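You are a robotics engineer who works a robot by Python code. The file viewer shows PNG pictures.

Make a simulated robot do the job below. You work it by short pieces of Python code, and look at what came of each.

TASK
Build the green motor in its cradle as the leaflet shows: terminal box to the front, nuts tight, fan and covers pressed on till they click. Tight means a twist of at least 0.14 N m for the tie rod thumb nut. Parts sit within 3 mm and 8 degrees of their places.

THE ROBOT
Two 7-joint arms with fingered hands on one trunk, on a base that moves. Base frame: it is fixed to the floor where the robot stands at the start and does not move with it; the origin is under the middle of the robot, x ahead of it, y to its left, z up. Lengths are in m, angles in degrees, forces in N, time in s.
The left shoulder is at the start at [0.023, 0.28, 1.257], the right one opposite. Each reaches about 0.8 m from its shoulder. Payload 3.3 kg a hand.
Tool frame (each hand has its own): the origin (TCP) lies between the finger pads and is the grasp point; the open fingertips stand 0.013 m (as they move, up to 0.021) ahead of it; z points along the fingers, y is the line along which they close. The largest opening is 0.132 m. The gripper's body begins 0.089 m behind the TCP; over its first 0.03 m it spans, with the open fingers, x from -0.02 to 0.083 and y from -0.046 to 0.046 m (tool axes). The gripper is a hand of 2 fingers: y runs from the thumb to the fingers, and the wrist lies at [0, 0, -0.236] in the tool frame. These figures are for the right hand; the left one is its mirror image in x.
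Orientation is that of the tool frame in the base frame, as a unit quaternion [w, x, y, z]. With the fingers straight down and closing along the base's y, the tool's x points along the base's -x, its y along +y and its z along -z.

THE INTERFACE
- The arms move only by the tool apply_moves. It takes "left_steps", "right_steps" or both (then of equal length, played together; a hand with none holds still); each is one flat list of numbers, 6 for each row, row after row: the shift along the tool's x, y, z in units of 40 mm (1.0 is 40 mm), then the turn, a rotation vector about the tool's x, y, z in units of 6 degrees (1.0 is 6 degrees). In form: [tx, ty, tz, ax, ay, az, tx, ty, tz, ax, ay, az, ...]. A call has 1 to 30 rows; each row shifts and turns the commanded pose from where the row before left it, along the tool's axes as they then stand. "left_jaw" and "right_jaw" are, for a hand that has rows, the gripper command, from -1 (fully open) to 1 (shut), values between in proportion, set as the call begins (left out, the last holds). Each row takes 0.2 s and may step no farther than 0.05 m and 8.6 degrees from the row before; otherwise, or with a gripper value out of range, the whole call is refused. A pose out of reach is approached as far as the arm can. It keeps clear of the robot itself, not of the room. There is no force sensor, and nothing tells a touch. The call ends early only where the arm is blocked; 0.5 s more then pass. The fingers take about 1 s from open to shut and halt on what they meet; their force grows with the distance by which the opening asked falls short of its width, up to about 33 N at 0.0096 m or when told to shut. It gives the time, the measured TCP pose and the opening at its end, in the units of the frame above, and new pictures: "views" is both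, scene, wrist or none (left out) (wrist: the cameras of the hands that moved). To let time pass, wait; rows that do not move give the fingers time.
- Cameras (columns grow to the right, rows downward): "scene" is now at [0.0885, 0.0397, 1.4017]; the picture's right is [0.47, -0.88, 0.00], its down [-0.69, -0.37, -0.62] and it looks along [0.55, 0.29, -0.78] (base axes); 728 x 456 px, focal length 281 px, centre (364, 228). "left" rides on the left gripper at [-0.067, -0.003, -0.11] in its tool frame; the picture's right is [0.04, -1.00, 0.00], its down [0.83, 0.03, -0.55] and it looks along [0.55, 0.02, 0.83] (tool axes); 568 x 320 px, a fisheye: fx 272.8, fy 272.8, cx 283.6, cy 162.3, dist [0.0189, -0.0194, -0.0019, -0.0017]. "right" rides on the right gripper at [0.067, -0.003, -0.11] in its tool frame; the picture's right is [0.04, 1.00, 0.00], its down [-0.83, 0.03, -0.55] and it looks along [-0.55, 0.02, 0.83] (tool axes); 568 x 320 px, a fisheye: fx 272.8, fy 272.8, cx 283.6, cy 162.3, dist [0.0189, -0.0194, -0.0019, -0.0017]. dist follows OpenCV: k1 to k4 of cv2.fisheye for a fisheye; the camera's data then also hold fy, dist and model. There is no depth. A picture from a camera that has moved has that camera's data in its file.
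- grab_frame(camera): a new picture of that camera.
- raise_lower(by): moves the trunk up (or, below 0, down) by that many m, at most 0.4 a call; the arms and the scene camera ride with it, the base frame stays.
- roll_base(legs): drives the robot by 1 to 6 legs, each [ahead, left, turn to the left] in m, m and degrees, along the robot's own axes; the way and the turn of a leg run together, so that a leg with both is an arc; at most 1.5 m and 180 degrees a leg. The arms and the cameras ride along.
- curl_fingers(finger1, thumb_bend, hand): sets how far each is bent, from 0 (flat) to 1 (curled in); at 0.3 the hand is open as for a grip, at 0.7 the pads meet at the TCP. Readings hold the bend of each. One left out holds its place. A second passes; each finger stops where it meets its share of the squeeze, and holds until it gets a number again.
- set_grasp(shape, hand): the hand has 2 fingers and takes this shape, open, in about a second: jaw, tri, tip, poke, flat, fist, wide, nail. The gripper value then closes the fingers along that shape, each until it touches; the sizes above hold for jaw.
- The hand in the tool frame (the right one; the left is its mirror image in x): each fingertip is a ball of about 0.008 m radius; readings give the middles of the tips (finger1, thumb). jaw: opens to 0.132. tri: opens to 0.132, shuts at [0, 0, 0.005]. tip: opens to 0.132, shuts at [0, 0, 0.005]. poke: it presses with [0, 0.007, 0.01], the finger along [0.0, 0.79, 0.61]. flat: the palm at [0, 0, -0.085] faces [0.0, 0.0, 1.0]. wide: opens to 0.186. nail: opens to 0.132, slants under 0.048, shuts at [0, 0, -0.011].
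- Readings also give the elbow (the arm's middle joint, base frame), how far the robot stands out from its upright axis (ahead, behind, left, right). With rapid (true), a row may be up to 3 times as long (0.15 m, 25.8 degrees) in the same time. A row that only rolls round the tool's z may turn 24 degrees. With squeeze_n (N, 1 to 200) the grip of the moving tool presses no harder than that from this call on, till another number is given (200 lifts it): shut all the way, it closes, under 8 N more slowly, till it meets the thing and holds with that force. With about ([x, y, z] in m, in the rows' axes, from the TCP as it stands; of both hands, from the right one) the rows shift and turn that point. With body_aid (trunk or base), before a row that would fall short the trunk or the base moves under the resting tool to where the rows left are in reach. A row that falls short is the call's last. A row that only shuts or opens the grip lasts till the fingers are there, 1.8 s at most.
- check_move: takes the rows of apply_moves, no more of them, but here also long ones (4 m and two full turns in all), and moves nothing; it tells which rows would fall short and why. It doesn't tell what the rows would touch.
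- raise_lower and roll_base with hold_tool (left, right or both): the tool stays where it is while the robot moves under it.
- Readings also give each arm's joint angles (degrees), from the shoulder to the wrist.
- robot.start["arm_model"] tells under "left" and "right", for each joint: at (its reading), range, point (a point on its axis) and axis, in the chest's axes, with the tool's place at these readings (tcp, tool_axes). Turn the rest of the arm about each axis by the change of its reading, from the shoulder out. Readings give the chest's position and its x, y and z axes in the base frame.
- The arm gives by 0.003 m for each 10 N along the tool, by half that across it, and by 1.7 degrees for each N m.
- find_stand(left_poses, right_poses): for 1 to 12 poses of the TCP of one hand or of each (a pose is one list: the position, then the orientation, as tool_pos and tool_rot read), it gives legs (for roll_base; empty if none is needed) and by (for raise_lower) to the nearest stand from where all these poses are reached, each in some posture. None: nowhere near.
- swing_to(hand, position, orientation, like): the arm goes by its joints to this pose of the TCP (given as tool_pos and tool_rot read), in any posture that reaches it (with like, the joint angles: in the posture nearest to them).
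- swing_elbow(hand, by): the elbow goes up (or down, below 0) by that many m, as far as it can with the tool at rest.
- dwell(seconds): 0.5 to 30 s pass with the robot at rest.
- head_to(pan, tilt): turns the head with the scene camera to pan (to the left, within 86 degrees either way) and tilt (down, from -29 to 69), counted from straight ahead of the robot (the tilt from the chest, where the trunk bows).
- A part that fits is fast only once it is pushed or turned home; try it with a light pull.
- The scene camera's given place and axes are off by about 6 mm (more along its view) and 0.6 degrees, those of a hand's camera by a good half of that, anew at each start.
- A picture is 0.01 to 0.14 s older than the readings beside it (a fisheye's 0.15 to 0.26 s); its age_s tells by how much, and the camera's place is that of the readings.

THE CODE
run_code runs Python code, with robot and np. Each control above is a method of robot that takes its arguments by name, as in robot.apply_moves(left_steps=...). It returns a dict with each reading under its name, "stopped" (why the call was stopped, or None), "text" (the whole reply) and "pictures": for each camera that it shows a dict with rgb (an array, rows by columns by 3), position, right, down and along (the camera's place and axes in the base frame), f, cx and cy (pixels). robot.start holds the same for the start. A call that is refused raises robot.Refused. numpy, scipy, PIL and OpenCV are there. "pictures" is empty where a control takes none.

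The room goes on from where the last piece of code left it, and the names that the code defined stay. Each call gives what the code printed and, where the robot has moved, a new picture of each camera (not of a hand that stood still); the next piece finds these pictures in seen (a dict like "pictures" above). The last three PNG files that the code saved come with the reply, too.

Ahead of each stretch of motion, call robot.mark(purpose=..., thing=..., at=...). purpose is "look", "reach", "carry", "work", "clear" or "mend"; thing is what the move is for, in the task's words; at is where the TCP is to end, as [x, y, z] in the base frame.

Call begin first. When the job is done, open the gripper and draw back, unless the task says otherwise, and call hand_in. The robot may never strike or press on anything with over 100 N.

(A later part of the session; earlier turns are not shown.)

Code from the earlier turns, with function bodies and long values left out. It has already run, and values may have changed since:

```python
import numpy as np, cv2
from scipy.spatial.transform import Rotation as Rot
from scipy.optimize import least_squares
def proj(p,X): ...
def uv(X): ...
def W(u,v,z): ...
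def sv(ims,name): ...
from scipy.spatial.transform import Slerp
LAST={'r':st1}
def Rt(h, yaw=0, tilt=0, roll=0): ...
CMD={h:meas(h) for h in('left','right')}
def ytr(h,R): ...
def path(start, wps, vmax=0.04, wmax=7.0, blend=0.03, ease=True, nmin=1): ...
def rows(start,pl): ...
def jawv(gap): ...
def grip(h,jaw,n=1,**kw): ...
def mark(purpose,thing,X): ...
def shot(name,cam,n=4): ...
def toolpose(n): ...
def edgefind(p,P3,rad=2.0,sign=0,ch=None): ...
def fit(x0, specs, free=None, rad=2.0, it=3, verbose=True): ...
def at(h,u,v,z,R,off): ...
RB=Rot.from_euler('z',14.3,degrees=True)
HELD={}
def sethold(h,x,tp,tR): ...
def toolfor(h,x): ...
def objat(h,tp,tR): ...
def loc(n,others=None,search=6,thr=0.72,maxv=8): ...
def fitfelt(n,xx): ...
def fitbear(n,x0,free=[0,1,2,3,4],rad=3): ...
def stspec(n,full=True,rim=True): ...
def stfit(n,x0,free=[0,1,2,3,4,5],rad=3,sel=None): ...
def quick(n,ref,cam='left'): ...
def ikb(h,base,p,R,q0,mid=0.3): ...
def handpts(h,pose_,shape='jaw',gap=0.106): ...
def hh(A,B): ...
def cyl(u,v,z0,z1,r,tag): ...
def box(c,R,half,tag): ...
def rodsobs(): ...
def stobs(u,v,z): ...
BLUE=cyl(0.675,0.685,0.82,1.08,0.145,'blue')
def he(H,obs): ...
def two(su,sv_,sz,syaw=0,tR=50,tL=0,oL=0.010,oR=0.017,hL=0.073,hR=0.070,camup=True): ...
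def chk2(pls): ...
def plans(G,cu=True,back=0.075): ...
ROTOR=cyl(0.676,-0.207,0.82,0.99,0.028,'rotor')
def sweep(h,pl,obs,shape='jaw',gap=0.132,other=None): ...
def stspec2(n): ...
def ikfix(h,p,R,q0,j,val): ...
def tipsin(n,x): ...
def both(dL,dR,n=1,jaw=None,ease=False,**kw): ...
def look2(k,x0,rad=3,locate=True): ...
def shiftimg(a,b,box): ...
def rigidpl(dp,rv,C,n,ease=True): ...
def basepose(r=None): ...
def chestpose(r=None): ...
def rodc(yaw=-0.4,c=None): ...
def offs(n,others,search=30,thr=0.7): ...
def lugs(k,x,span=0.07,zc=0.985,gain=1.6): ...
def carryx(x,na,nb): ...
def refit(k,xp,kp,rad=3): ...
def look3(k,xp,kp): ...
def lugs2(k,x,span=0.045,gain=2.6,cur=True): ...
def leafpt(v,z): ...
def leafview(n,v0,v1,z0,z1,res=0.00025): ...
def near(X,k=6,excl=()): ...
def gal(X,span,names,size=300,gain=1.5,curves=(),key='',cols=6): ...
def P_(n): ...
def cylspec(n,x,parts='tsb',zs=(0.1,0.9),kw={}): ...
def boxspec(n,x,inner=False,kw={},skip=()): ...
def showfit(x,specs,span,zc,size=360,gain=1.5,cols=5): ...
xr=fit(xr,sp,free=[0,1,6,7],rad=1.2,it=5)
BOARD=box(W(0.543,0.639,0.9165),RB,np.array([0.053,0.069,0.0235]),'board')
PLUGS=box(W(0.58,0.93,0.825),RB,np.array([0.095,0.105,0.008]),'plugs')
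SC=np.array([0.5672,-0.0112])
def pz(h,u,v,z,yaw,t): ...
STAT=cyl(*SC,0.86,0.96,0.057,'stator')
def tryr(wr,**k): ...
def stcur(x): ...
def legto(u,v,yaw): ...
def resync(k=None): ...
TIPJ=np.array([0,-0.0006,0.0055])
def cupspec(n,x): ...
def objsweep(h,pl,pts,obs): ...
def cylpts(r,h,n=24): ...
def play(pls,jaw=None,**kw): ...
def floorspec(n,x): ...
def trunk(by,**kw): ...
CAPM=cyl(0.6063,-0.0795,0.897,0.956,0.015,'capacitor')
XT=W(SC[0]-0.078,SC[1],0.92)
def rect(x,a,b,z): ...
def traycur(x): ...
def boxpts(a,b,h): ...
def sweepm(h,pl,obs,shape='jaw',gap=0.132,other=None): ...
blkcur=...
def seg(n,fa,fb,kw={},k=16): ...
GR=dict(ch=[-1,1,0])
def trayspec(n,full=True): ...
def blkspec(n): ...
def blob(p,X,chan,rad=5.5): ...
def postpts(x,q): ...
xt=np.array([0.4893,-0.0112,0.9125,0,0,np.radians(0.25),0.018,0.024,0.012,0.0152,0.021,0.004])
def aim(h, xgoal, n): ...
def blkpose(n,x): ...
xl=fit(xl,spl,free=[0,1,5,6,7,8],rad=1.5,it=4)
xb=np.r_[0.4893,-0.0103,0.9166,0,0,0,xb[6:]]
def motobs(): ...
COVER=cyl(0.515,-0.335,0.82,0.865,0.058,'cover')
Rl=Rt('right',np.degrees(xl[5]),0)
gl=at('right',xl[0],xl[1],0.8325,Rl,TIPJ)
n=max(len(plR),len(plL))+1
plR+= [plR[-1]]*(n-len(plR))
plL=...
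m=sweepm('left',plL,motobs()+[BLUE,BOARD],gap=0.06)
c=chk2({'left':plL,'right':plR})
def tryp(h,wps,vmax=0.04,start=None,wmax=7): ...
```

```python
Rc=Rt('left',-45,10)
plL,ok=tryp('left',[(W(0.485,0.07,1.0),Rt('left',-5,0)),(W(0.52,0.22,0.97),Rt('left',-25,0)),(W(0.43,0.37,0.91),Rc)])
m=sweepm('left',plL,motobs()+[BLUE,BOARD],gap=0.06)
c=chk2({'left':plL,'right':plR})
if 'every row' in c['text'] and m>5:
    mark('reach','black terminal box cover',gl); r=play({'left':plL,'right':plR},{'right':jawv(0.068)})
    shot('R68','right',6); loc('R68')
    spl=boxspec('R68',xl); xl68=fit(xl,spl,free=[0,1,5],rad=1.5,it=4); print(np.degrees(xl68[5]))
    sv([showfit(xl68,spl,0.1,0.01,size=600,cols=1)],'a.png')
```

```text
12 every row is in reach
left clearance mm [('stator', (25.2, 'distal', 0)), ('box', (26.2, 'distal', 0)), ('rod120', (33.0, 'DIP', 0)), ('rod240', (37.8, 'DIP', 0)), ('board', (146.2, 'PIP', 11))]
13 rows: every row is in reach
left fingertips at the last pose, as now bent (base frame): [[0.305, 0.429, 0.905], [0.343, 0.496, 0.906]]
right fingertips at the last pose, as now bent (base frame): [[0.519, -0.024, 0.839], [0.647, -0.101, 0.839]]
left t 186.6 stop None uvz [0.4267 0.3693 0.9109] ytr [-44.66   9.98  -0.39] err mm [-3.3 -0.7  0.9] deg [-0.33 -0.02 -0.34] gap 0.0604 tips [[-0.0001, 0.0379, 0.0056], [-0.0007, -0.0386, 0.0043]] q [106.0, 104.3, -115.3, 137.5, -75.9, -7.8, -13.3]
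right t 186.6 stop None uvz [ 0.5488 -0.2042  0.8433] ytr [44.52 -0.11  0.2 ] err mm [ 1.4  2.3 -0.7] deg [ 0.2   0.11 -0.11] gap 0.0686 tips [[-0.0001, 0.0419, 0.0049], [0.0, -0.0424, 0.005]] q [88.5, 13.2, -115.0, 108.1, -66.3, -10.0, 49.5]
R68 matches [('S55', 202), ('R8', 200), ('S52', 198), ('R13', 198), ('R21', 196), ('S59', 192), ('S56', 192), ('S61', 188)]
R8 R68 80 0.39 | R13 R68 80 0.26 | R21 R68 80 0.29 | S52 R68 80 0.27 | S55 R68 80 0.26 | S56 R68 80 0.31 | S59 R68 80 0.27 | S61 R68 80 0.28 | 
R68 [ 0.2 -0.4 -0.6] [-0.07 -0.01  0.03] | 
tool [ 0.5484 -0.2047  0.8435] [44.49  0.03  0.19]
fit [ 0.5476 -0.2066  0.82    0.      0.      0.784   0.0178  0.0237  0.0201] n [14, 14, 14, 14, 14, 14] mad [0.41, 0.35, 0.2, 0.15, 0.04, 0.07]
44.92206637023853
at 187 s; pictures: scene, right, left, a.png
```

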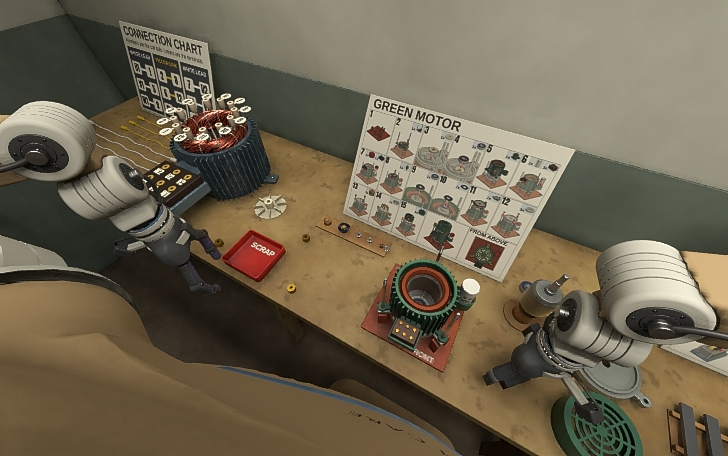

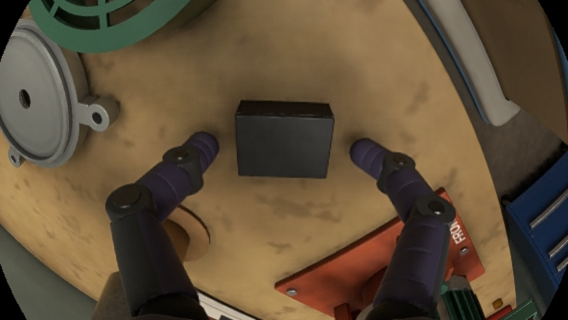

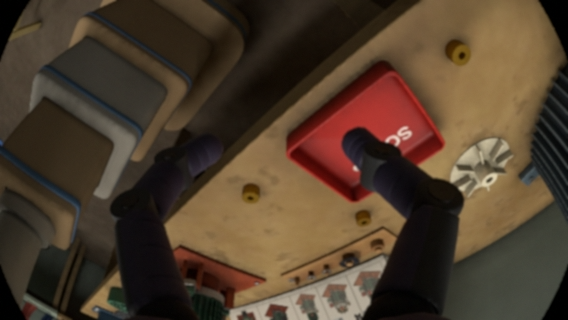

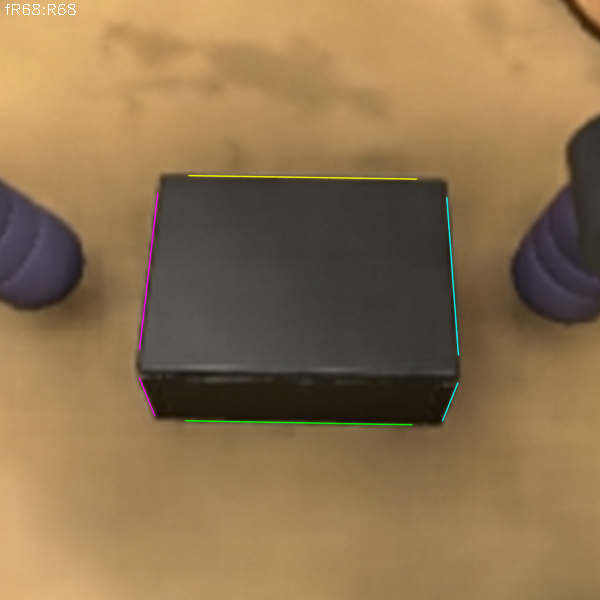

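```python
xl=(xl+xl68)/2; CMD['right']=toolpose('R68'); TIPR=np.array([0,-0.0003,0.005])
Rl=Rt('right',np.degrees(xl[5]),0); gl=at('right',xl[0],xl[1],0.8315,Rl,TIPR)
play({'right':path(CMD['right'],[(gl,Rl)],vmax=0.004)})
grip('right',1,n=1,squeeze_n=20)
shot('R69','right',6); loc('R69')
spl=boxspec('R69',xl,inner=True); x69=fit(xl,spl,free=[0,1,2,3,4,5],rad=1.5,it=4); print(np.degrees(x69[3:6]))
x69=fit(xl,boxspec('R69',xl),free=[0,1,5],rad=1.5,it=4); print(np.degrees(x69[3:6]))
sv([showfit(x69,spl,0.1,0.01,size=600,cols=1,gain=2)],'a.png')
sethold('right',x69,*toolpose('R69')); print(HELD['right'][0]); CMD['right']=toolpose('R69')
g,Rg=toolfor('right',[0.472,-0.175,0.955,0,0,0]); p,R_=CMD['right']
pl,ok=tryp('right',[(p+[0,0,0.04],R_),(g,Rg)],vmax=0.03)
m=sweepm('right',pl,motobs()+[ROTOR,COVER],gap=0.045)
```

```text
right t 187.7 stop None uvz [ 0.5477 -0.2055  0.8374] ytr [44.52 -0.11  0.2 ] err mm [0.2 1.1 0.9] deg [0.2  0.11 0.15] gap 0.0686 tips [[-0.0001, 0.0419, 0.0049], [0.0, -0.0424, 0.005]] q [87.6, 13.2, -115.5, 107.3, -65.7, -10.7, 48.6]
right t 189.3 stop None uvz [ 0.548  -0.2052  0.8376] ytr [44.52 -0.11  0.2 ] err mm [0.5 1.3 1.1] deg [0.2  0.11 0.15] gap 0.043 tips [[-0.0003, 0.0303, 0.0054], [0.0003, -0.0284, 0.0037]] q [87.6, 13.2, -115.5, 107.4, -65.7, -10.8, 48.8]
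R69 matches [('R68', 215), ('S55', 207), ('S52', 200), ('R8', 198), ('S56', 196), ('R13', 195), ('S58', 193), ('S59', 192)]
R8 R69 80 0.43 | R13 R69 80 0.27 | S52 R69 80 0.29 | S55 R69 80 0.31 | S56 R69 80 0.31 | S58 R69 80 0.32 | S59 R69 80 0.31 | R68 R69 80 0.22 | 
R69 [ 0.1 -0.7  0.4] [-0.04 -0.04  0.09] | 
tool [ 0.5476 -0.2052  0.8367] [44.46  0.02  0.17]
fit [ 0.5473 -0.2076  0.8213 -0.0092  0.0088  0.7811  0.0178  0.0237  0.0201] n [0, 5, 14, 14, 14, 13, 4] mad [None, 0.24, 0.15, 0.06, 0.12, 0.21, 0.1]
[-0.5299  0.5043 44.7553]
fit [ 0.5476 -0.2068  0.82    0.      0.      0.784   0.0178  0.0237  0.0201] n [0, 2, 14, 14, 13, 3] mad [None, 1.07, 0.49, 0.13, 0.13, 0.9]
[ 0.      0.     44.9176]
[ 0.0011 -0.0011  0.0168]
10 every row is in reach
right clearance mm [('cover', (47.1, 'PIP', 0)), ('rotor', (57.1, 'PIP', 0)), ('rod240', (62.0, 'PIP', 7)), ('stator', (80.9, 'PIP', 5)), ('capacitor', (93.1, 'wrist', 0))]
at 189 s; pictures: scene, right, a.png
```

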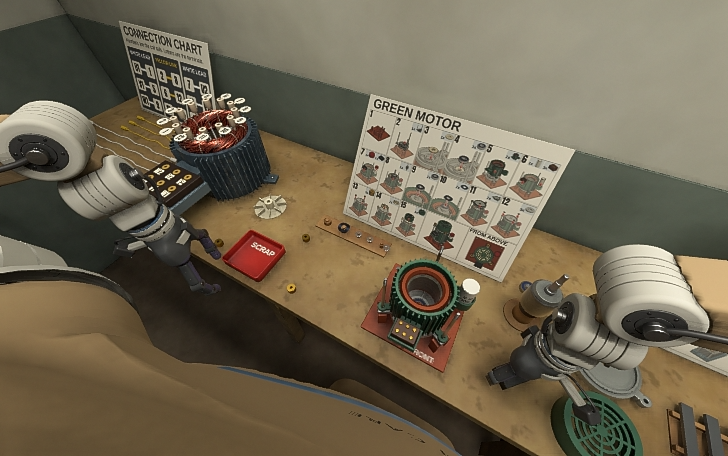

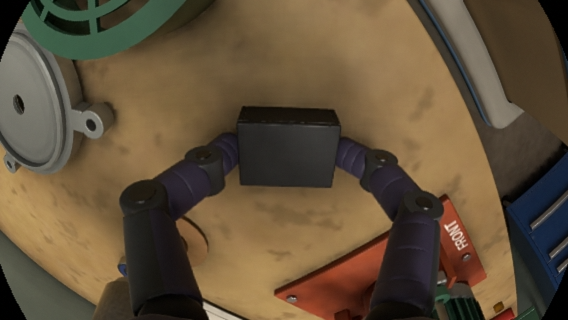

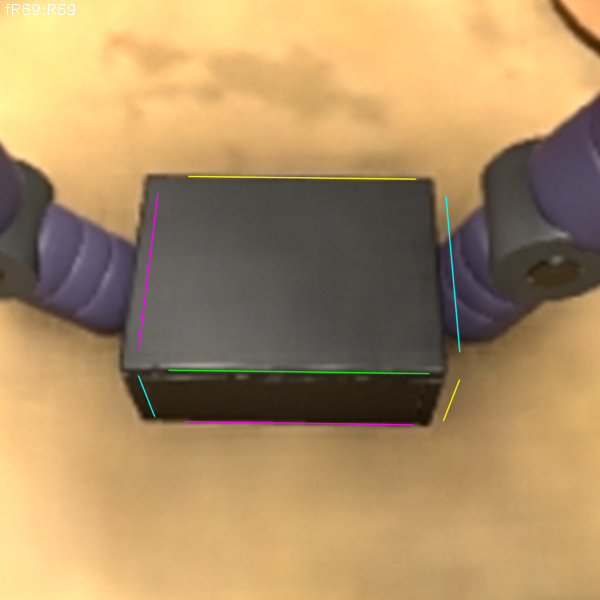

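```python
x0=x69.copy(); x0[:2]+=0.0023*np.array([-np.sin(x0[5]),np.cos(x0[5])])
x69=fit(x0,boxspec('R69',x0),free=[0,1,5],rad=2,it=4); print(np.degrees(x69[3:6]))
sethold('right',x69,*toolpose('R69')); print(HELD['right'][0])
g,Rg=toolfor('right',[0.472,-0.175,0.955,0,0,0]); p,R_=CMD['right']
pl,ok=tryp('right',[(p+[0,0,0.04],R_),(g,Rg)],vmax=0.03)
mark('carry','black terminal box cover',W(0.489,-0.011,0.9415))
r=play({'right':pl})
def drive(u,v,yaw,**kw):
    lg=legto(u,v,yaw); r=robot.roll_base(legs=lg,**kw); LAST['r']=r; print(lg,r['stopped'],uv(basepose()[0]),r['robot x, y, heading'][2]-14.3,r['chest position']); resync()
    for h in CMD: print(h,uv(CMD[h][0]),ytr(h,CMD[h][1]),r[h+'_joint angles'])
    return r
if not r['stopped']: drive(0.245,0.078,0.5)
```

```text
fit [ 0.546  -0.2053  0.82    0.      0.      0.7876  0.0178  0.0237  0.0201] n [14, 12, 14, 14, 14, 14] mad [0.55, 0.8, 0.67, 0.08, 0.47, 0.06]
[ 0.      0.     45.1239]
[0.0012 0.0011 0.0167]
10 every row is in reach
right t 191.8 stop None uvz [ 0.4732 -0.1785  0.9735] ytr [-0.63  0.21  0.14] err mm [-0.  -2.4  1.8] deg [-0.03 -0.19 -0.03] gap 0.0427 tips [[-0.0003, 0.0303, 0.0054], [0.0003, -0.0284, 0.0037]] q [109.6, 7.2, -102.6, 133.8, -70.0, 6.6, 126.9]
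[[0.004173720866380448, 0.14442330163136768, 0.0]] None [0.2392 0.0798 0.    ] 0.5999999999999996 [0.2207, 0.1396, 1.2561]
left [0.4292 0.5167 0.9107] [-44.54  10.13  -0.11] [106.3, 104.5, -115.3, 137.9, -76.1, -8.0, -13.0]
right [ 0.4755 -0.0284  0.9726] [-0.63  0.1   0.13] [109.6, 7.2, -102.6, 133.5, -70.0, 6.7, 126.6]
at 194 s; pictures: scene, right, left
```

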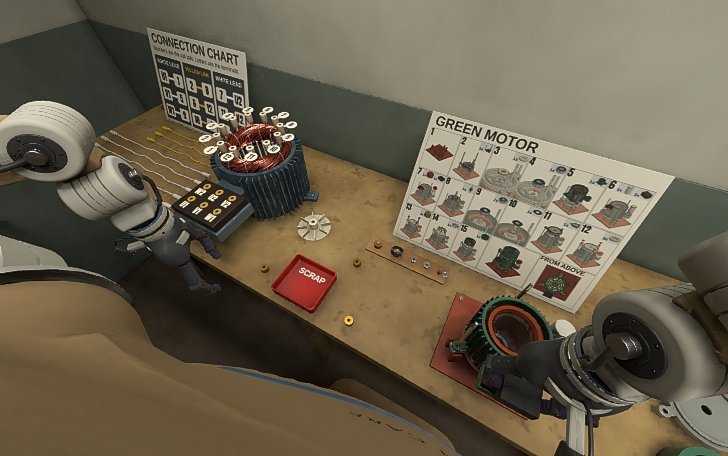

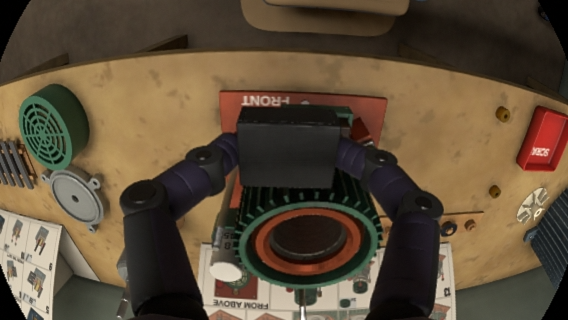

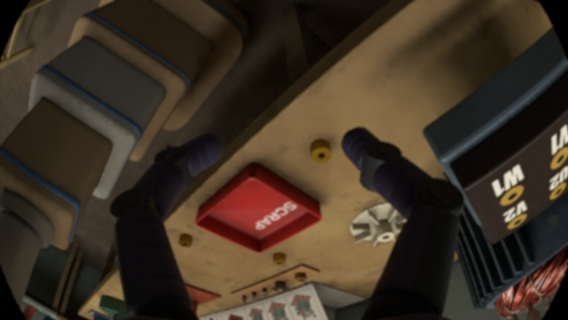

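```python
g,Rg=toolfor('right',[0.4878,-0.0105,0.9405,0,0,0.002]); p=CMD['right'][0]
plR=path(CMD['right'],[(g+W(-0.004,0,0.012),Rg),(g,Rg)],vmax=0.008)
Rc=Rt('left',-45,10); gc=at('left',xr[0],xr[1],0.8315,Rc,TIPJ)
plL,ok=tryp('left',[(W(0.425,0.62,0.91),Rc),(W(0.44,0.745,0.905),Rc),(gc+Rc.apply([0,0,-0.05]),Rc),(gc+Rc.apply([0,0,-0.02]),Rc)],vmax=0.03); plL+=[plL[-1]]
m=sweepm('left',plL,[BLUE,BOARD,PLUGS],gap=0.06); objsweep('right',plR,boxpts(0.0178,0.0237,0.02),[STAT])
c=chk2({'left':plL,'right':plR})
if 'every row' in c['text'] and m>8:
    r=play({'left':plL,'right':plR})
    for n,c_,k in(('L70','left',10),('R70','right',8),('S70','scene',8)): shot(n,c_,k); loc(n)
    x0=np.r_[objat('right',*toolpose('R70')),xl[6:]]; print(x0)
    sv([gal(XT+[0,0,0.02],0.09,['R70','S70'],size=600,gain=2.4,cols=2,curves=blkcur(x0)+traycur(xt)[:1]),showfit(xr,cylspec('L70',xr,'tnsb'),0.09,0.01,size=600,cols=1,gain=2)],'a.png')
```

```text
13 every row is in reach
left clearance mm [('blue', (14.8, 'DIP', 12)), ('board', (15.7, 'DIP', 6)), ('plugs', (41.0, 'distal', 12))]
held clearance mm [(4.6, 'stator', 5)]
14 rows: every row is in reach
left fingertips at the last pose, as now bent (base frame): [[0.286, 0.821, 0.851], [0.325, 0.887, 0.852]]
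right fingertips at the last pose, as now bent (base frame): [[0.47, 0.138, 0.953], [0.484, 0.081, 0.954]]
left t 196.7 stop None uvz [0.5062 0.753  0.8569] ytr [-45.28   9.85   0.11] err mm [0.5 0.4 0.3] deg [ 0.06 -0.15  0.28] gap 0.0604 tips [[-0.0001, 0.0379, 0.0056], [-0.0007, -0.0386, 0.0043]] q [73.5, 79.9, -99.8, 52.1, -62.7, 22.8, -69.3]
right t 196.7 stop None uvz [ 0.4897 -0.0127  0.9566] ytr [-0.63  0.1   0.13] err mm [ 0.7 -1.1 -0.6] deg [-0.04 -0.08  0.09] gap 0.0427 tips [[-0.0003, 0.0303, 0.0054], [0.0003, -0.0284, 0.0037]] q [106.7, 4.5, -105.0, 127.2, -69.7, 4.5, 122.6]
L70 matches []
tool [0.5061 0.7521 0.8566] [-45.29   9.86   0.1 ]
R70 matches [('S55', 468), ('S61', 464), ('S56', 420), ('S58', 407), ('S57', 403), ('S50', 377), ('S42', 366), ('S52', 320)]
S42 R70 80 0.61 | S50 R70 80 0.47 | S52 R70 80 0.42 | S55 R70 80 0.45 | S56 R70 80 0.42 | S57 R70 80 0.41 | S58 R70 80 0.41 | S61 R70 80 0.45 | 
R70 [-0.1  0.3 -0.5] [ 0.01 -0.02 -0.05] | 
tool [ 0.4894 -0.0129  0.9578] [-0.53  0.03  0.16]
S70 matches [('S61', 585), ('S55', 583), ('S56', 487), ('S58', 480), ('S57', 456), ('S52', 390), ('S1', 383), ('S2', 382)]
S1 S70 80 0.31 | S2 S70 80 0.41 | S52 S70 80 0.29 | S55 S70 80 0.31 | S56 S70 80 0.26 | S57 S70 80 0.23 | S58 S70 80 0.31 | S61 S70 80 0.28 | 
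S70 [0.  0.4 0.3] [-0.   -0.    0.01] | 
[ 0.4882 -0.0118  0.9411  0.0001 -0.      0.0022  0.0178  0.0237  0.0201]
at 197 s; pictures: scene, right, left, a.png
```

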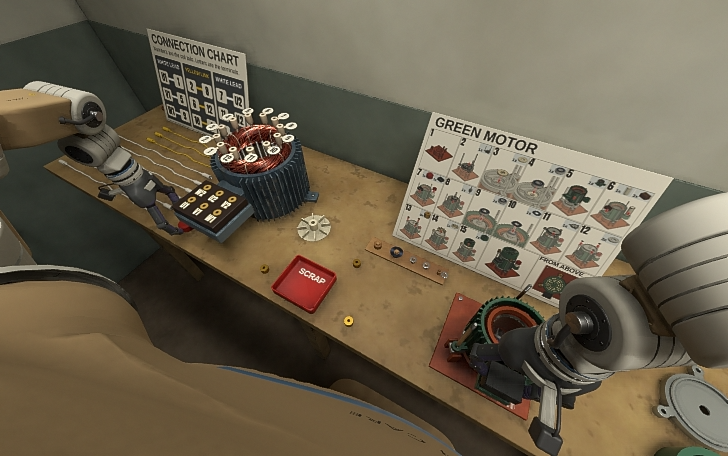

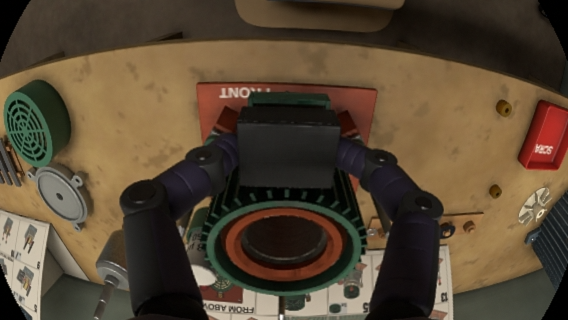

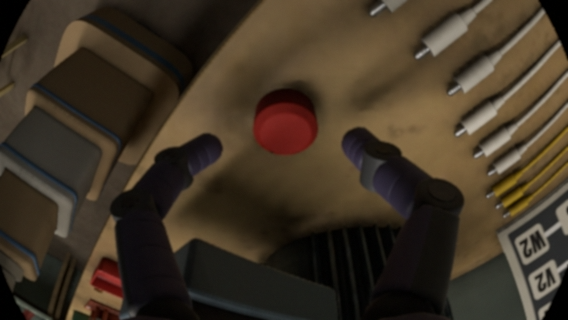

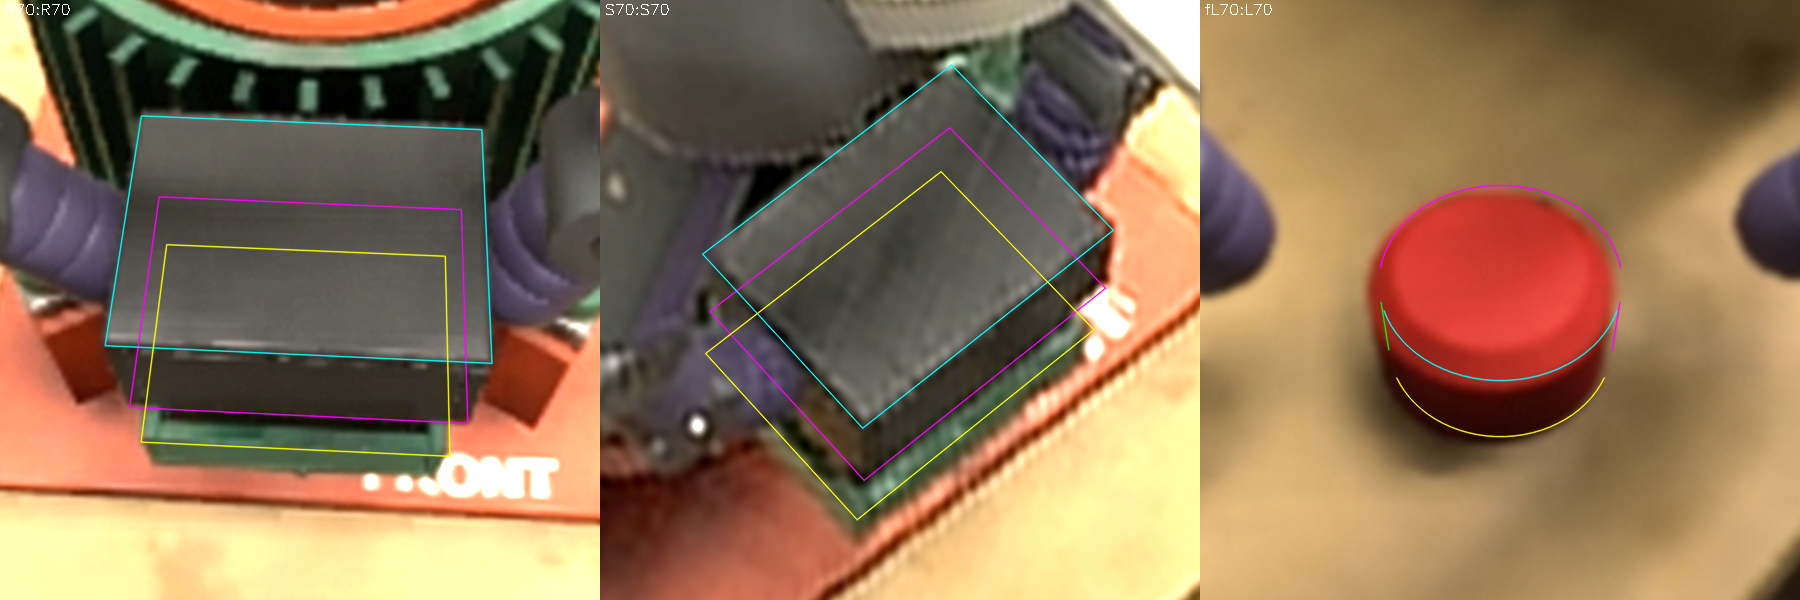

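```python
def lidspec(n):
    o=[seg(n,lambda x:[x[6],-.8*x[7],x[8]],lambda x:[x[6],.8*x[7],x[8]]),seg(n,lambda x:[-x[6],-.8*x[7],0],lambda x:[-x[6],.8*x[7],0]),seg(n,lambda x:[-x[6],-.8*x[7],x[8]],lambda x:[-x[6],.8*x[7],x[8]])]
    for s in(1,-1):
        o+=[seg(n,lambda x,s=s:[-.9*x[6],s*x[7],x[8]],lambda x,s=s:[.9*x[6],s*x[7],x[8]]),seg(n,lambda x,s=s:[-x[6],s*x[7],0.1*x[8]],lambda x,s=s:[-x[6],s*x[7],0.8*x[8]],{},8)]
    return o
def fitp(x0,specs,free,sig,rad=1.5,it=5,verbose=True):
    # as fit, with priors (sig in mm or mrad) about x0
    x0=np.array(x0,float); x=x0.copy(); sig=np.array(sig,float)
    for k in range(it):
        E=[]
        for sp in specs:
            p=P_(sp[0]); E.append((p,sp[1],*edgefind(p,sp[1](x),rad if k<it-1 else min(rad,1.2),**(sp[2] if len(sp)>2 else {}))))
        def res(d,sep=False):
            y=x0.copy(); y[free]+=d*1e-3
            R=[(((proj(p,f(y))-e)*n).sum(1))[ok] for p,f,e,n,ok in E]
            return R if sep else np.concatenate([np.sign(a)*np.sqrt(0.09*np.log1p((a/0.3)**2))*min(1,(4/max(1,len(a)))**.5)/0.2 for a in R]+[d/sig])
        s=least_squares(res,(x-x0)[free]*1e3); R=res(s.x,True); x=x0.copy(); x[free]+=s.x*1e-3
    sd=np.sqrt(np.diag(np.linalg.inv(s.jac.T@s.jac)))
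    if verbose: print('fit',np.round(x[:3],4),'deg',np.round(np.degrees(x[3:6]),2),np.round(x[6:],4),'sd',np.round(sd,2),'n',[len(a) for a in R],'med',[round(float(np.median(a)),2) if len(a) else None for a in R])
    return x
xq=fitp(xl68,lidspec('R68')+boxspec('R63',xl68)+boxspec('R7',xl68),[0,1,5,6,7,8],[2,2,30,1,1,1])
x69[6:]=xq[6:]; x69b=fitp(x69,lidspec('R69'),[0,1,2,3,4,5],[2,2,0.5,30,60,30])
x0[6:]=xq[6:]; sp=lidspec('R70')+[seg('S70',lambda x:[-x[6],-.8*x[7],x[8]],lambda x:[-x[6],.8*x[7],x[8]]),seg('S70',lambda x:[-.8*x[6],x[7],x[8]],lambda x:[.8*x[6],x[7],x[8]]),seg('S70',lambda x:[-.8*x[6],-x[7],x[8]],lambda x:[.8*x[6],-x[7],x[8]])]
x70=fitp(x0,sp,[0,1,2,3,4,5],[2,2,0.7,30,60,30])
spt=[seg('R70',lambda x,s=s:[-x[6],s*x[7],0.1*x[8]],lambda x,s=s:[-x[6],s*x[7],0.9*x[8]],GR,8) for s in(1,-1)]+[seg('R70',lambda x:[-x[6],-.8*x[7],0],lambda x:[-x[6],.8*x[7],0],GR)]
xt70=fitp(xt,spt,[0,1,5,7],[1,1,10,0.5])
sv([showfit(x70,sp,0.08,0.01,size=600,cols=2,gain=2.6),showfit(xt70,spt,0.08,0.01,size=600,cols=1,gain=2.6)],'a.png')
```

```text
fit [ 0.5477 -0.2067  0.82  ] deg [ 0.    0.   44.62] [0.0177 0.0238 0.0204] sd [0.03 0.03 2.1  0.04 0.03 0.07] n [16, 16, 16, 16, 8, 16, 8, 14, 14, 14, 14, 14, 14, 14, 14, 14, 14, 14, 14] med [-0.16, -0.25, 0.08, -0.12, -0.05, -0.05, -0.05, 0.01, 0.07, -0.36, -0.3, 0.14, 0.01, 0.33, 0.09, 0.2, 0.06, -0.05, -0.17]
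fit [ 0.5457 -0.2056  0.8208] deg [-0.39 -0.14 44.54] [0.0177 0.0238 0.0204] sd [0.08 0.09 0.12 5.13 5.1  3.44] n [16, 16, 16, 11, 8, 12, 8] med [0.05, -0.12, 0.04, -0.1, 0.05, 0.18, -0.08]
fit [ 0.4878 -0.012   0.9424] deg [-1.54  0.03 -1.09] [0.0177 0.0238 0.0204] sd [0.11 0.09 0.14 6.33 3.86 3.61] n [16, 12, 16, 10, 8, 12, 8, 16, 14, 16] med [0.18, -0.53, -0.08, -0.07, 0.56, -0.05, -0.02, 0.12, 0.84, -0.04]
fit [ 0.4897 -0.0112  0.9125] deg [0.   0.   0.15] [0.018  0.0237 0.012  0.0152 0.021  0.004 ] sd [0.07 0.07 5.14 0.07] n [8, 8, 16] med [-0.01, -0.06, 0.09]
at 197 s; pictures: a.png
```

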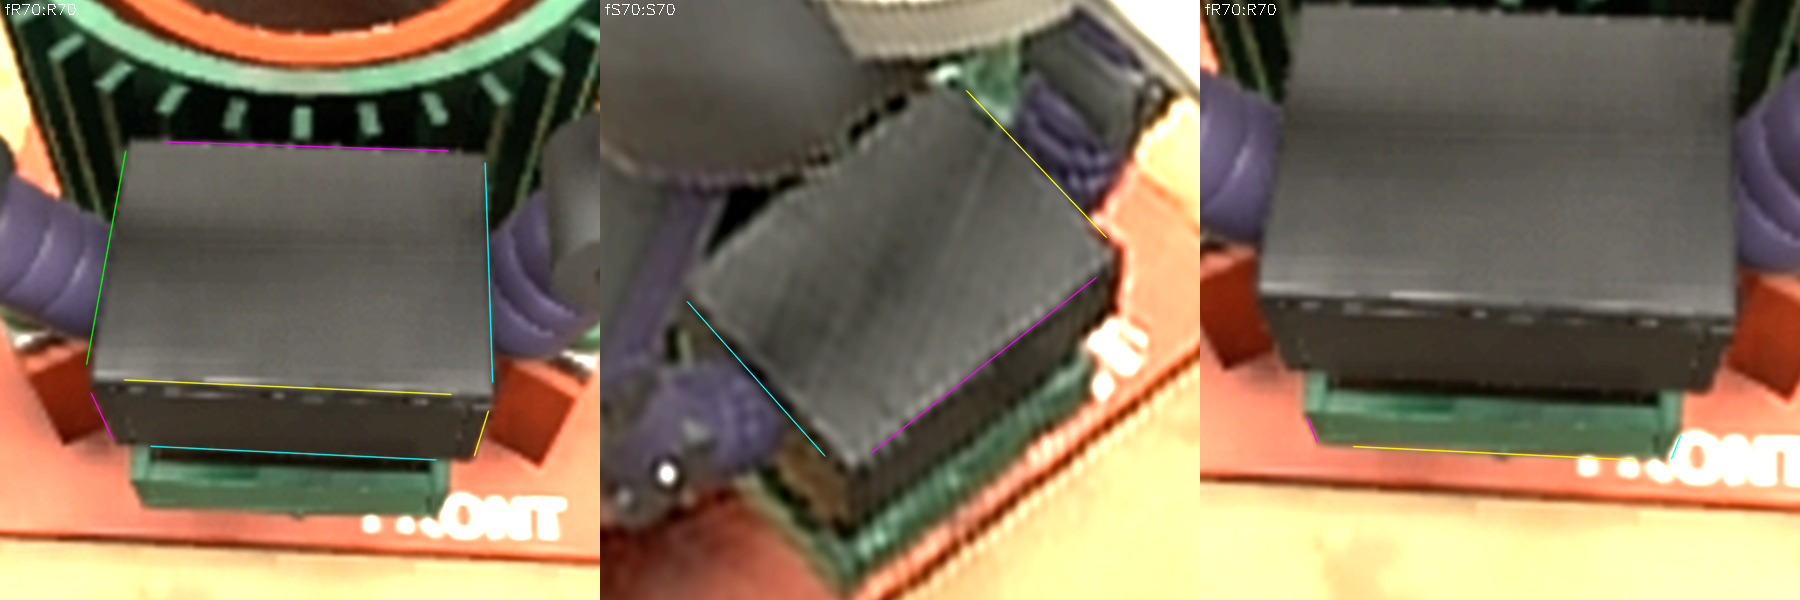

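```python
x70[2]=0.942; x70[3]=np.radians(-1.1); sethold('right',x70,*toolpose('R70'))
g,Rg=aim('right',[0.4894,-0.0107,0.9395,0,0,0.002],'R70')
RGm=dict(ch=[1,-1.3,0])
xr0=xr.copy(); xr0[7]=0.0145
sp=cylspec('L70',xr0,'b',kw=dict(ch=[0,1,0]))+cylspec('L70',xr0,'ts',zs=(0.2,0.95),kw=dict(ch=[0,1,0]))
xr70=fit(xr0,sp,free=[0,1,6,7],rad=4,it=6)
sv([showfit(xr70,sp,0.07,0.01,size=600,cols=1,gain=2)],'a.png')
```

```text
fit [0.5095 0.7516 0.82   0.     0.     0.     0.0179 0.0154] n [30, 36, 20, 20] mad [0.1, 0.17, 0.07, 0.21]
at 197 s; pictures: a.png
```

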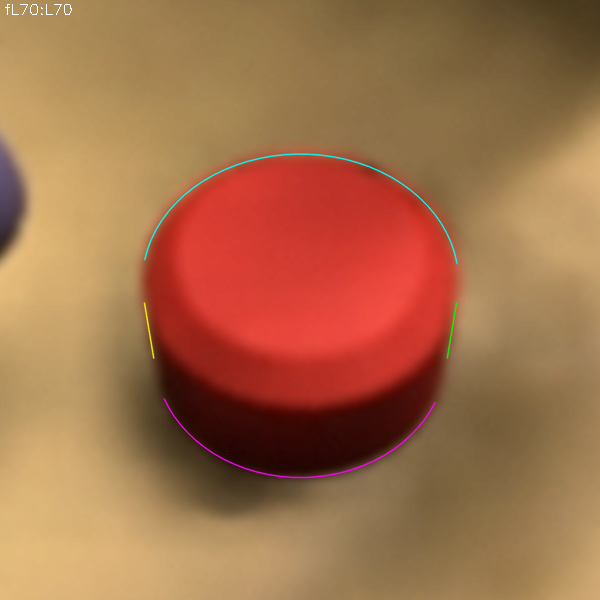

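```python
CMD['left']=toolpose('L70'); gc=at('left',xr70[0],xr70[1],0.8302,Rc,TIPJ)
plL=path(CMD['left'],[(gc,Rc)],vmax=0.008)
p,R_=CMD['right']; plR=[((p+g)/2,Slerp([0,1],Rot.concatenate([R_,Rg]))(0.5)),(g,Rg)]
r=play({'left':plL,'right':plR})
for n,c_,k in(('L71','left',10),('R71','right',8),('S71','scene',8)): shot(n,c_,k); loc(n)
def lidfit(k,scene=True):
    n='R%d'%k; x0=np.r_[objat('right',*toolpose(n)),xq[6:]]; print('pred',np.round(x0[:3],4),np.round(np.degrees(x0[3:6]),2))
    sp=lidspec(n); x=fitp(x0,sp,[0,1,2,3,4,5],[1.5,1.5,0.7,20,40,20])
    sv([gal(XT+[0,0,0.015],0.08,[n],size=600,gain=2.6,cols=1,curves=blkcur(x)),gal(XT+[0,0,0.015],0.08,[n]+(['S%d'%k] if scene else []),size=600,gain=3,cols=2)],'a.png'); return x
x71=lidfit(71)
x0=xr70.copy(); sp=cylspec('L71',x0,'b',kw=dict(ch=[0,1,0]))+cylspec('L71',x0,'ts',zs=(0.2,0.95),kw=dict(ch=[0,1,0])); xr71=fit(x0,sp,free=[0,1,2],rad=4,it=6)
tp,tR=toolpose('L71'); print('cap side centre in tool',tR.inv().apply(W(xr71[0],xr71[1],xr71[2]+0.01)-tp))
```

```text
left t 198.6 stop None uvz [0.5064 0.7524 0.8346] ytr [-44.69   9.86   0.06] err mm [-2.   0.5 -1. ] deg [ 0.11 -0.14 -0.3 ] gap 0.0604 tips [[-0.0001, 0.0379, 0.0056], [-0.0007, -0.0386, 0.0043]] q [68.7, 77.0, -100.3, 48.8, -57.9, 25.5, -67.6]
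right t 198.6 stop None uvz [ 0.4928 -0.0124  0.9541] ytr [ 0.52  0.02 -1.04] err mm [ 1.8 -0.5 -1.2] deg [-0.1   0.02  0.15] gap 0.0427 tips [[-0.0003, 0.0303, 0.0054], [0.0003, -0.0284, 0.0037]] q [106.0, 5.4, -105.4, 127.2, -69.0, 3.2, 120.6]
L71 matches [('R40', 4)]
R40 L71 4 0.60 | 
L71 [ 0.2  1.7 -0.3] [-0.24  0.02 -0.06] | 
tool [0.5085 0.7512 0.8359] [-44.65  10.09   0.02]
R71 matches [('S55', 485), ('S61', 483), ('S56', 435), ('S57', 429), ('S58', 428), ('R70', 423), ('S50', 396), ('S42', 387)]
S42 R71 80 0.62 | S50 R71 80 0.48 | S55 R71 80 0.59 | S56 R71 80 0.54 | S57 R71 80 0.32 | S58 R71 80 0.44 | S61 R71 80 0.45 | R70 R71 80 0.24 | 
R71 [ 0.2  0.  -0.5] [-0.03 -0.03 -0.04] | 
tool [ 0.4918 -0.0119  0.9549] [ 0.59  0.06 -0.93]
S71 matches [('S70', 734), ('S55', 592), ('S61', 582), ('S58', 483), ('S56', 483), ('S57', 455), ('S52', 386), ('S1', 385)]
S1 S71 80 0.33 | S52 S71 80 0.34 | S55 S71 80 0.37 | S56 S71 80 0.33 | S57 S71 80 0.33 | S58 S71 80 0.32 | S61 S71 80 0.32 | S70 S71 80 0.07 | 
S71 [0.1 0.2 0.3] [-0.02 -0.01  0.02] | 
pred [ 0.4902 -0.0107  0.939 ] [-0.01 -0.02  0.04]
fit [ 0.4904 -0.0108  0.9392] deg [-0.68 -0.29 -0.13] [0.0177 0.0238 0.0204] sd [0.1  0.08 0.14 5.96 3.5  3.47] n [16, 10, 16, 10, 8, 12, 6] med [0.09, -0.15, 0.01, -0.05, 0.4, -0.3, 0.02]
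fit [0.5083 0.7503 0.8207 0.     0.     0.     0.0179 0.0154] n [30, 36, 20, 20] mad [0.19, 0.13, 0.04, 0.19]
cap side centre in tool [-0.0005  0.0007  0.0052]
at 199 s; pictures: scene, left, a.png
```

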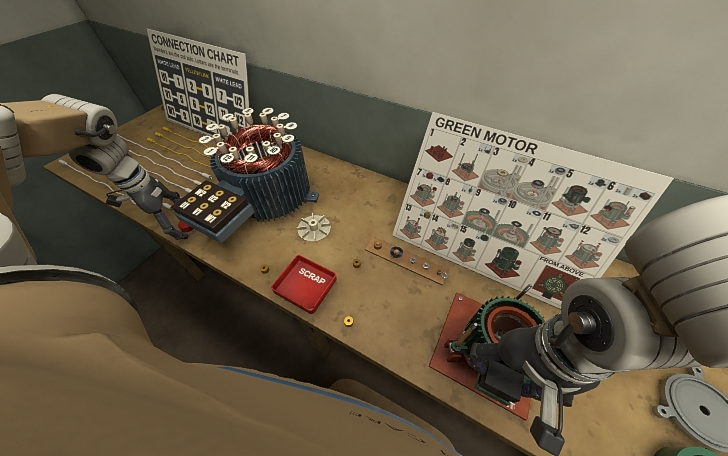

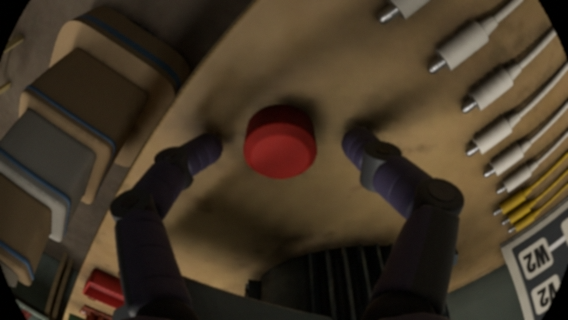

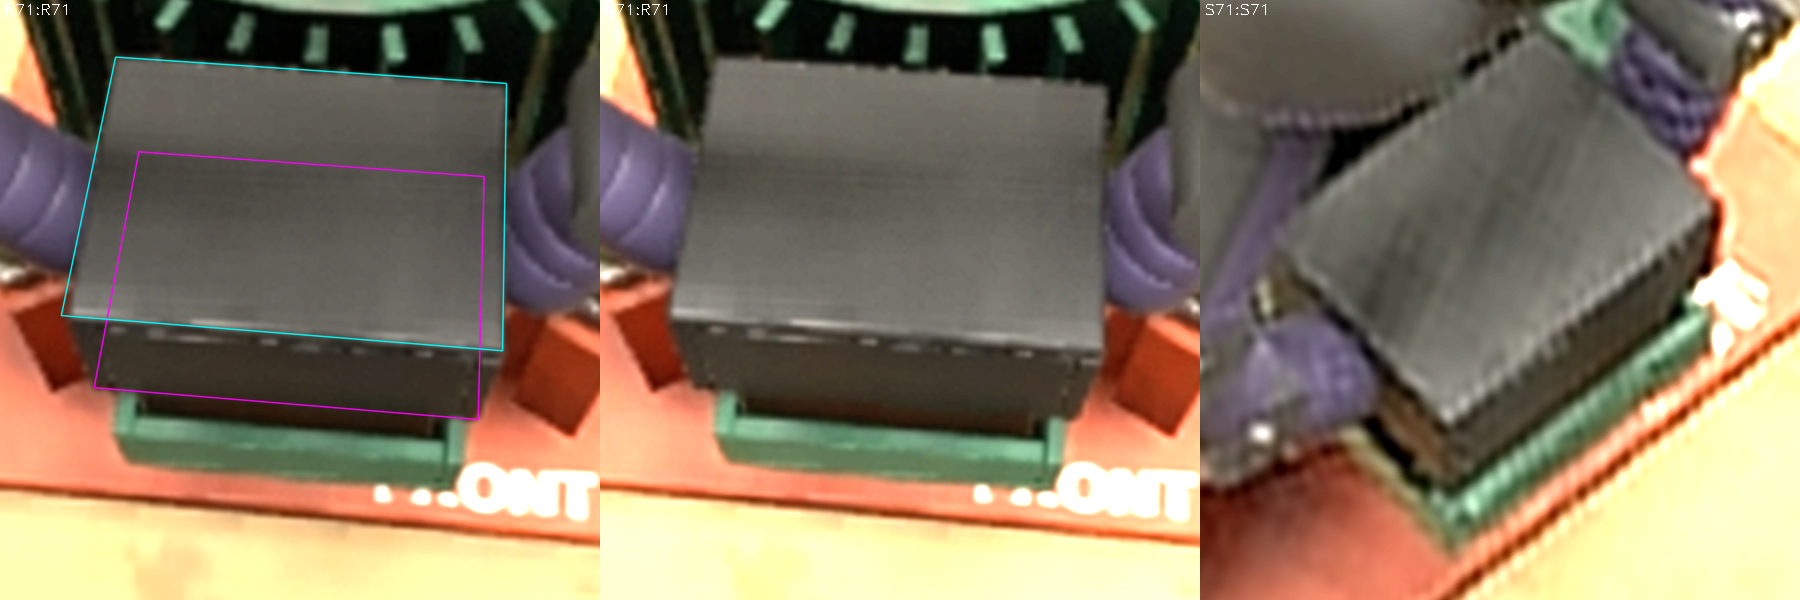

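```python
sethold('right',x71,*toolpose('R71'))
p,R_=CMD['right']; p1=p+W(-0.0008,0.0001,0)
plR=[(p1-[0,0,z],R_) for z in(0.0005,0.0015,0.003,0.005,0.0075,0.010,0.0115)]
r=play({'right':plR,'left':[CMD['left']]},{'left':1},squeeze_n=20)
for n,c_,k in(('L72','left',10),('R72','right',8),('S72','scene',8)): shot(n,c_,k); loc(n)
x72=lidfit(72)
```

```text
right t 201.7 stop None uvz [ 0.4903 -0.0112  0.9438] ytr [ 0.52  0.02 -1.04] err mm [ 0.1  0.6 -0. ] deg [-0.1   0.02  0.15] gap 0.0428 tips [[-0.0003, 0.0303, 0.0054], [0.0003, -0.0284, 0.0037]] q [104.2, 4.8, -106.7, 126.4, -68.8, 1.2, 120.0]
left t 201.7 stop None uvz [0.5066 0.7523 0.8346] ytr [-44.69   9.86   0.06] err mm [-1.8  0.4 -1. ] deg [ 0.11 -0.14 -0.3 ] gap 0.0316 tips [[-0.0004, 0.0233, 0.0049], [0.0001, -0.0221, 0.0036]] q [68.7, 77.0, -100.3, 48.7, -57.9, 25.5, -67.6]
L72 matches [('L71', 4)]
L71 L72 4 0.45 | 
L72 [ 0.2  0.9 -0.7] [-0.28 -0.01 -0.  ] | 
tool [0.5082 0.7516 0.8358] [-44.72  10.15   0.03]
R72 matches [('S61', 466), ('S55', 461), ('R71', 427), ('R70', 423), ('S56', 417), ('S58', 405), ('S57', 404), ('S50', 386)]
S50 R72 80 0.53 | S55 R72 80 0.47 | S56 R72 80 0.56 | S57 R72 80 0.48 | S58 R72 80 0.50 | S61 R72 80 0.52 | R70 R72 80 0.28 | R71 R72 80 0.26 | 
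R72 [-0.5  0.3 -0.2] [-0.06  0.   -0.06] | 
tool [ 0.4909 -0.0115  0.9441] [ 0.6   0.07 -0.9 ]
S72 matches [('S71', 732), ('S70', 731), ('S61', 582), ('S55', 578), ('S58', 485), ('S56', 483), ('S57', 459), ('S52', 384)]
S52 S72 80 0.34 | S55 S72 80 0.30 | S56 S72 80 0.26 | S57 S72 80 0.25 | S58 S72 80 0.23 | S61 S72 80 0.38 | S70 S72 80 0.08 | S71 S72 80 0.09 | 
S72 [-0.   0.3  0.3] [-0.    0.    0.02] | 
pred [ 0.4895 -0.0104  0.9284] [-0.7  -0.3  -0.12]
fit [ 0.4895 -0.0107  0.9282] deg [-0.58 -0.24  0.06] [0.0177 0.0238 0.0204] sd [0.09 0.09 0.14 6.3  3.55 3.47] n [16, 6, 16, 10, 8, 13, 8] med [0.07, -0.3, -0.0, 0.13, 0.01, -0.24, 0.12]
at 202 s; pictures: scene, right, left, a.png
```

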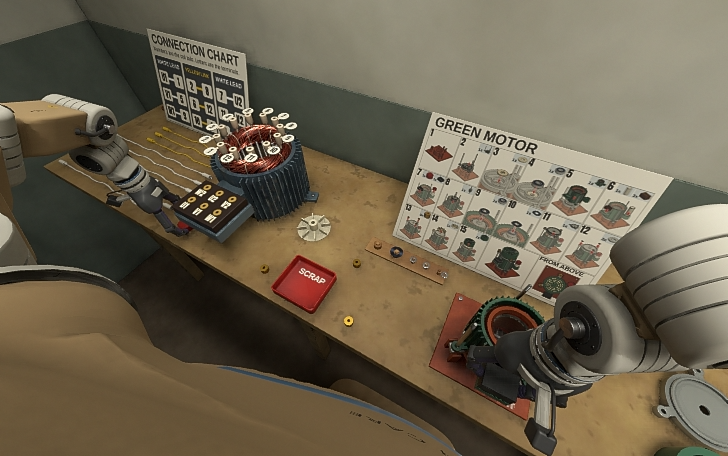

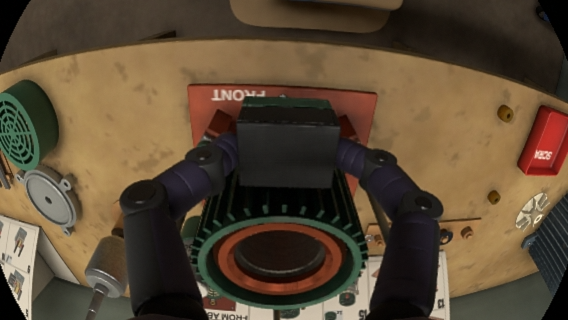

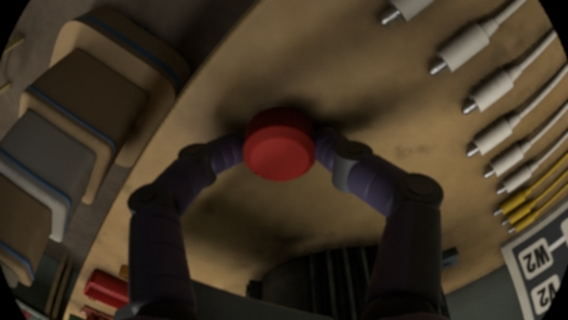

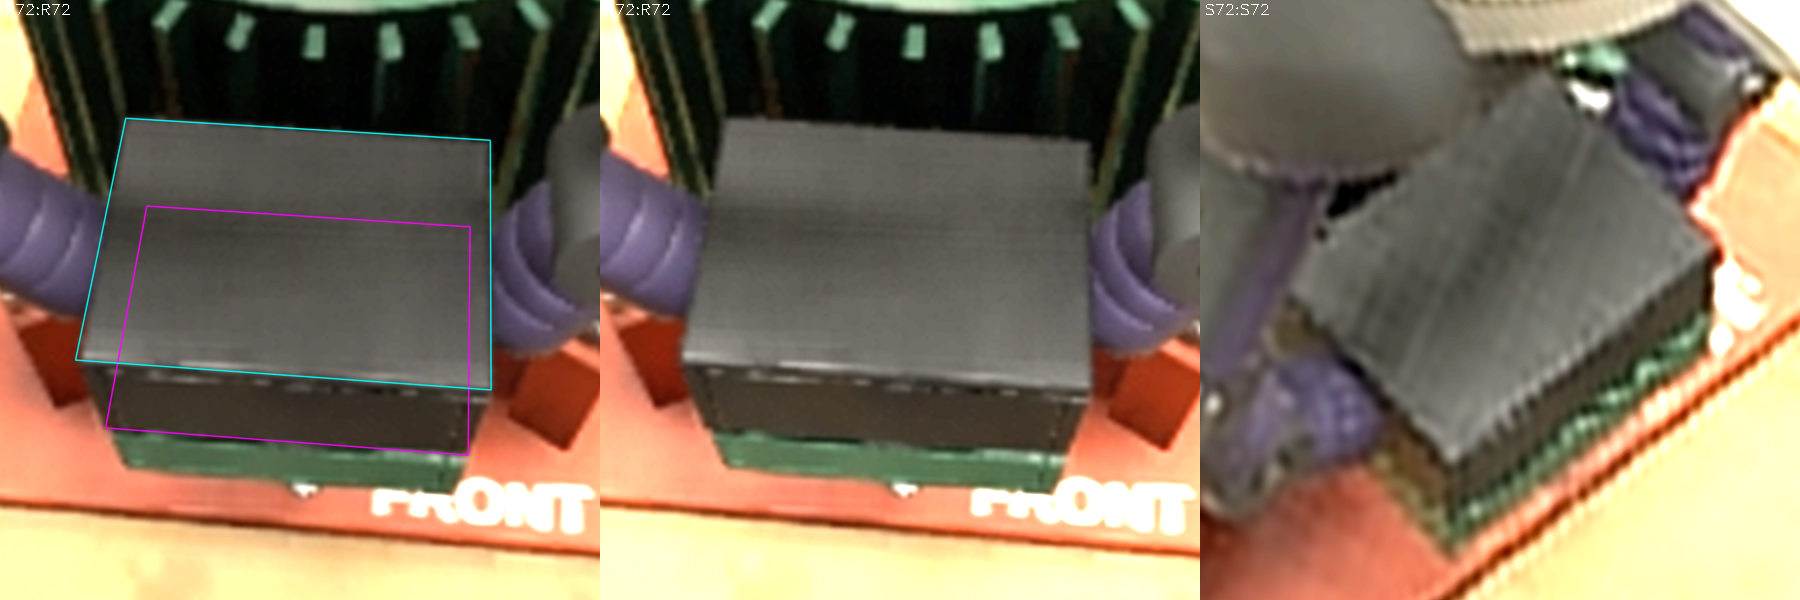

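```python
sethold('right',x72,*toolpose('R72')); mark('work','black terminal box cover',CMD['right'][0]-[0,0,0.004])
z72=toolpose('R72')[0][2]; c72=CMD['right'][0][2]
def rdown(h,dz,n=2,hold=0,d=(0,0)):
    p,R_=CMD[h]; D=W(d[0],d[1],-dz); return play({h:[(p+D*(i+1)/n,R_) for i in range(n)]+[(p+D,R_)]*hold})
rdown('right',0.006,n=4,hold=1,d=(0,-0.0002))
for n,c_,k in(('R73','right',8),('S73','scene',8)): shot(n,c_,k); loc(n)
x73=lidfit(73); print('tool moved',toolpose('R73')[0][2]-z72,'cmd',CMD['right'][0][2]-c72)
```

```text
right t 202.8 stop None uvz [ 0.4907 -0.0125  0.9406] ytr [ 0.52  0.12 -0.91] err mm [ 0.5 -0.5  2.8] deg [ 0.03 -0.08  0.15] gap 0.043 tips [[-0.0003, 0.0303, 0.0054], [0.0003, -0.0284, 0.0037]] q [103.8, 4.8, -107.0, 126.3, -68.8, 0.7, 119.9]
R73 matches [('S61', 447), ('S55', 445), ('R72', 425), ('R71', 404), ('S57', 401), ('S56', 400), ('R70', 393), ('S58', 392)]
S55 R73 80 0.51 | S56 R73 80 0.37 | S57 R73 80 0.52 | S58 R73 80 0.43 | S61 R73 80 0.43 | R70 R73 80 0.24 | R71 R73 80 0.27 | R72 R73 80 0.15 | 
R73 [ 0.7  0.7 -1. ] [0.06 0.01 0.01] | 
tool [ 0.4911 -0.0116  0.9421] [ 0.61  0.07 -0.88]
S73 matches [('S72', 728), ('S70', 728), ('S71', 725), ('S61', 582), ('S55', 579), ('S58', 482), ('S56', 481), ('S57', 458)]
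S55 S73 80 0.37 | S56 S73 80 0.33 | S57 S73 80 0.25 | S58 S73 80 0.30 | S61 S73 80 0.30 | S70 S73 80 0.10 | S71 S73 80 0.11 | S72 S73 80 0.11 | 
S73 [0.  0.2 0.4] [-0.01 -0.    0.02] | 
pred [ 0.4897 -0.0107  0.9263] [-0.6  -0.23  0.07]
fit [ 0.4895 -0.0106  0.9268] deg [-0.36  0.6   0.24] [0.0177 0.0238 0.0204] sd [0.1  0.09 0.14 6.75 3.45 4.09] n [16, 15, 16, 13, 8, 14, 8] med [0.17, -0.63, -0.0, -0.01, 0.13, -0.56, 0.01]
tool moved -0.0019538297105580194 cmd -0.006000000000000005
at 203 s; pictures: scene, a.png
```

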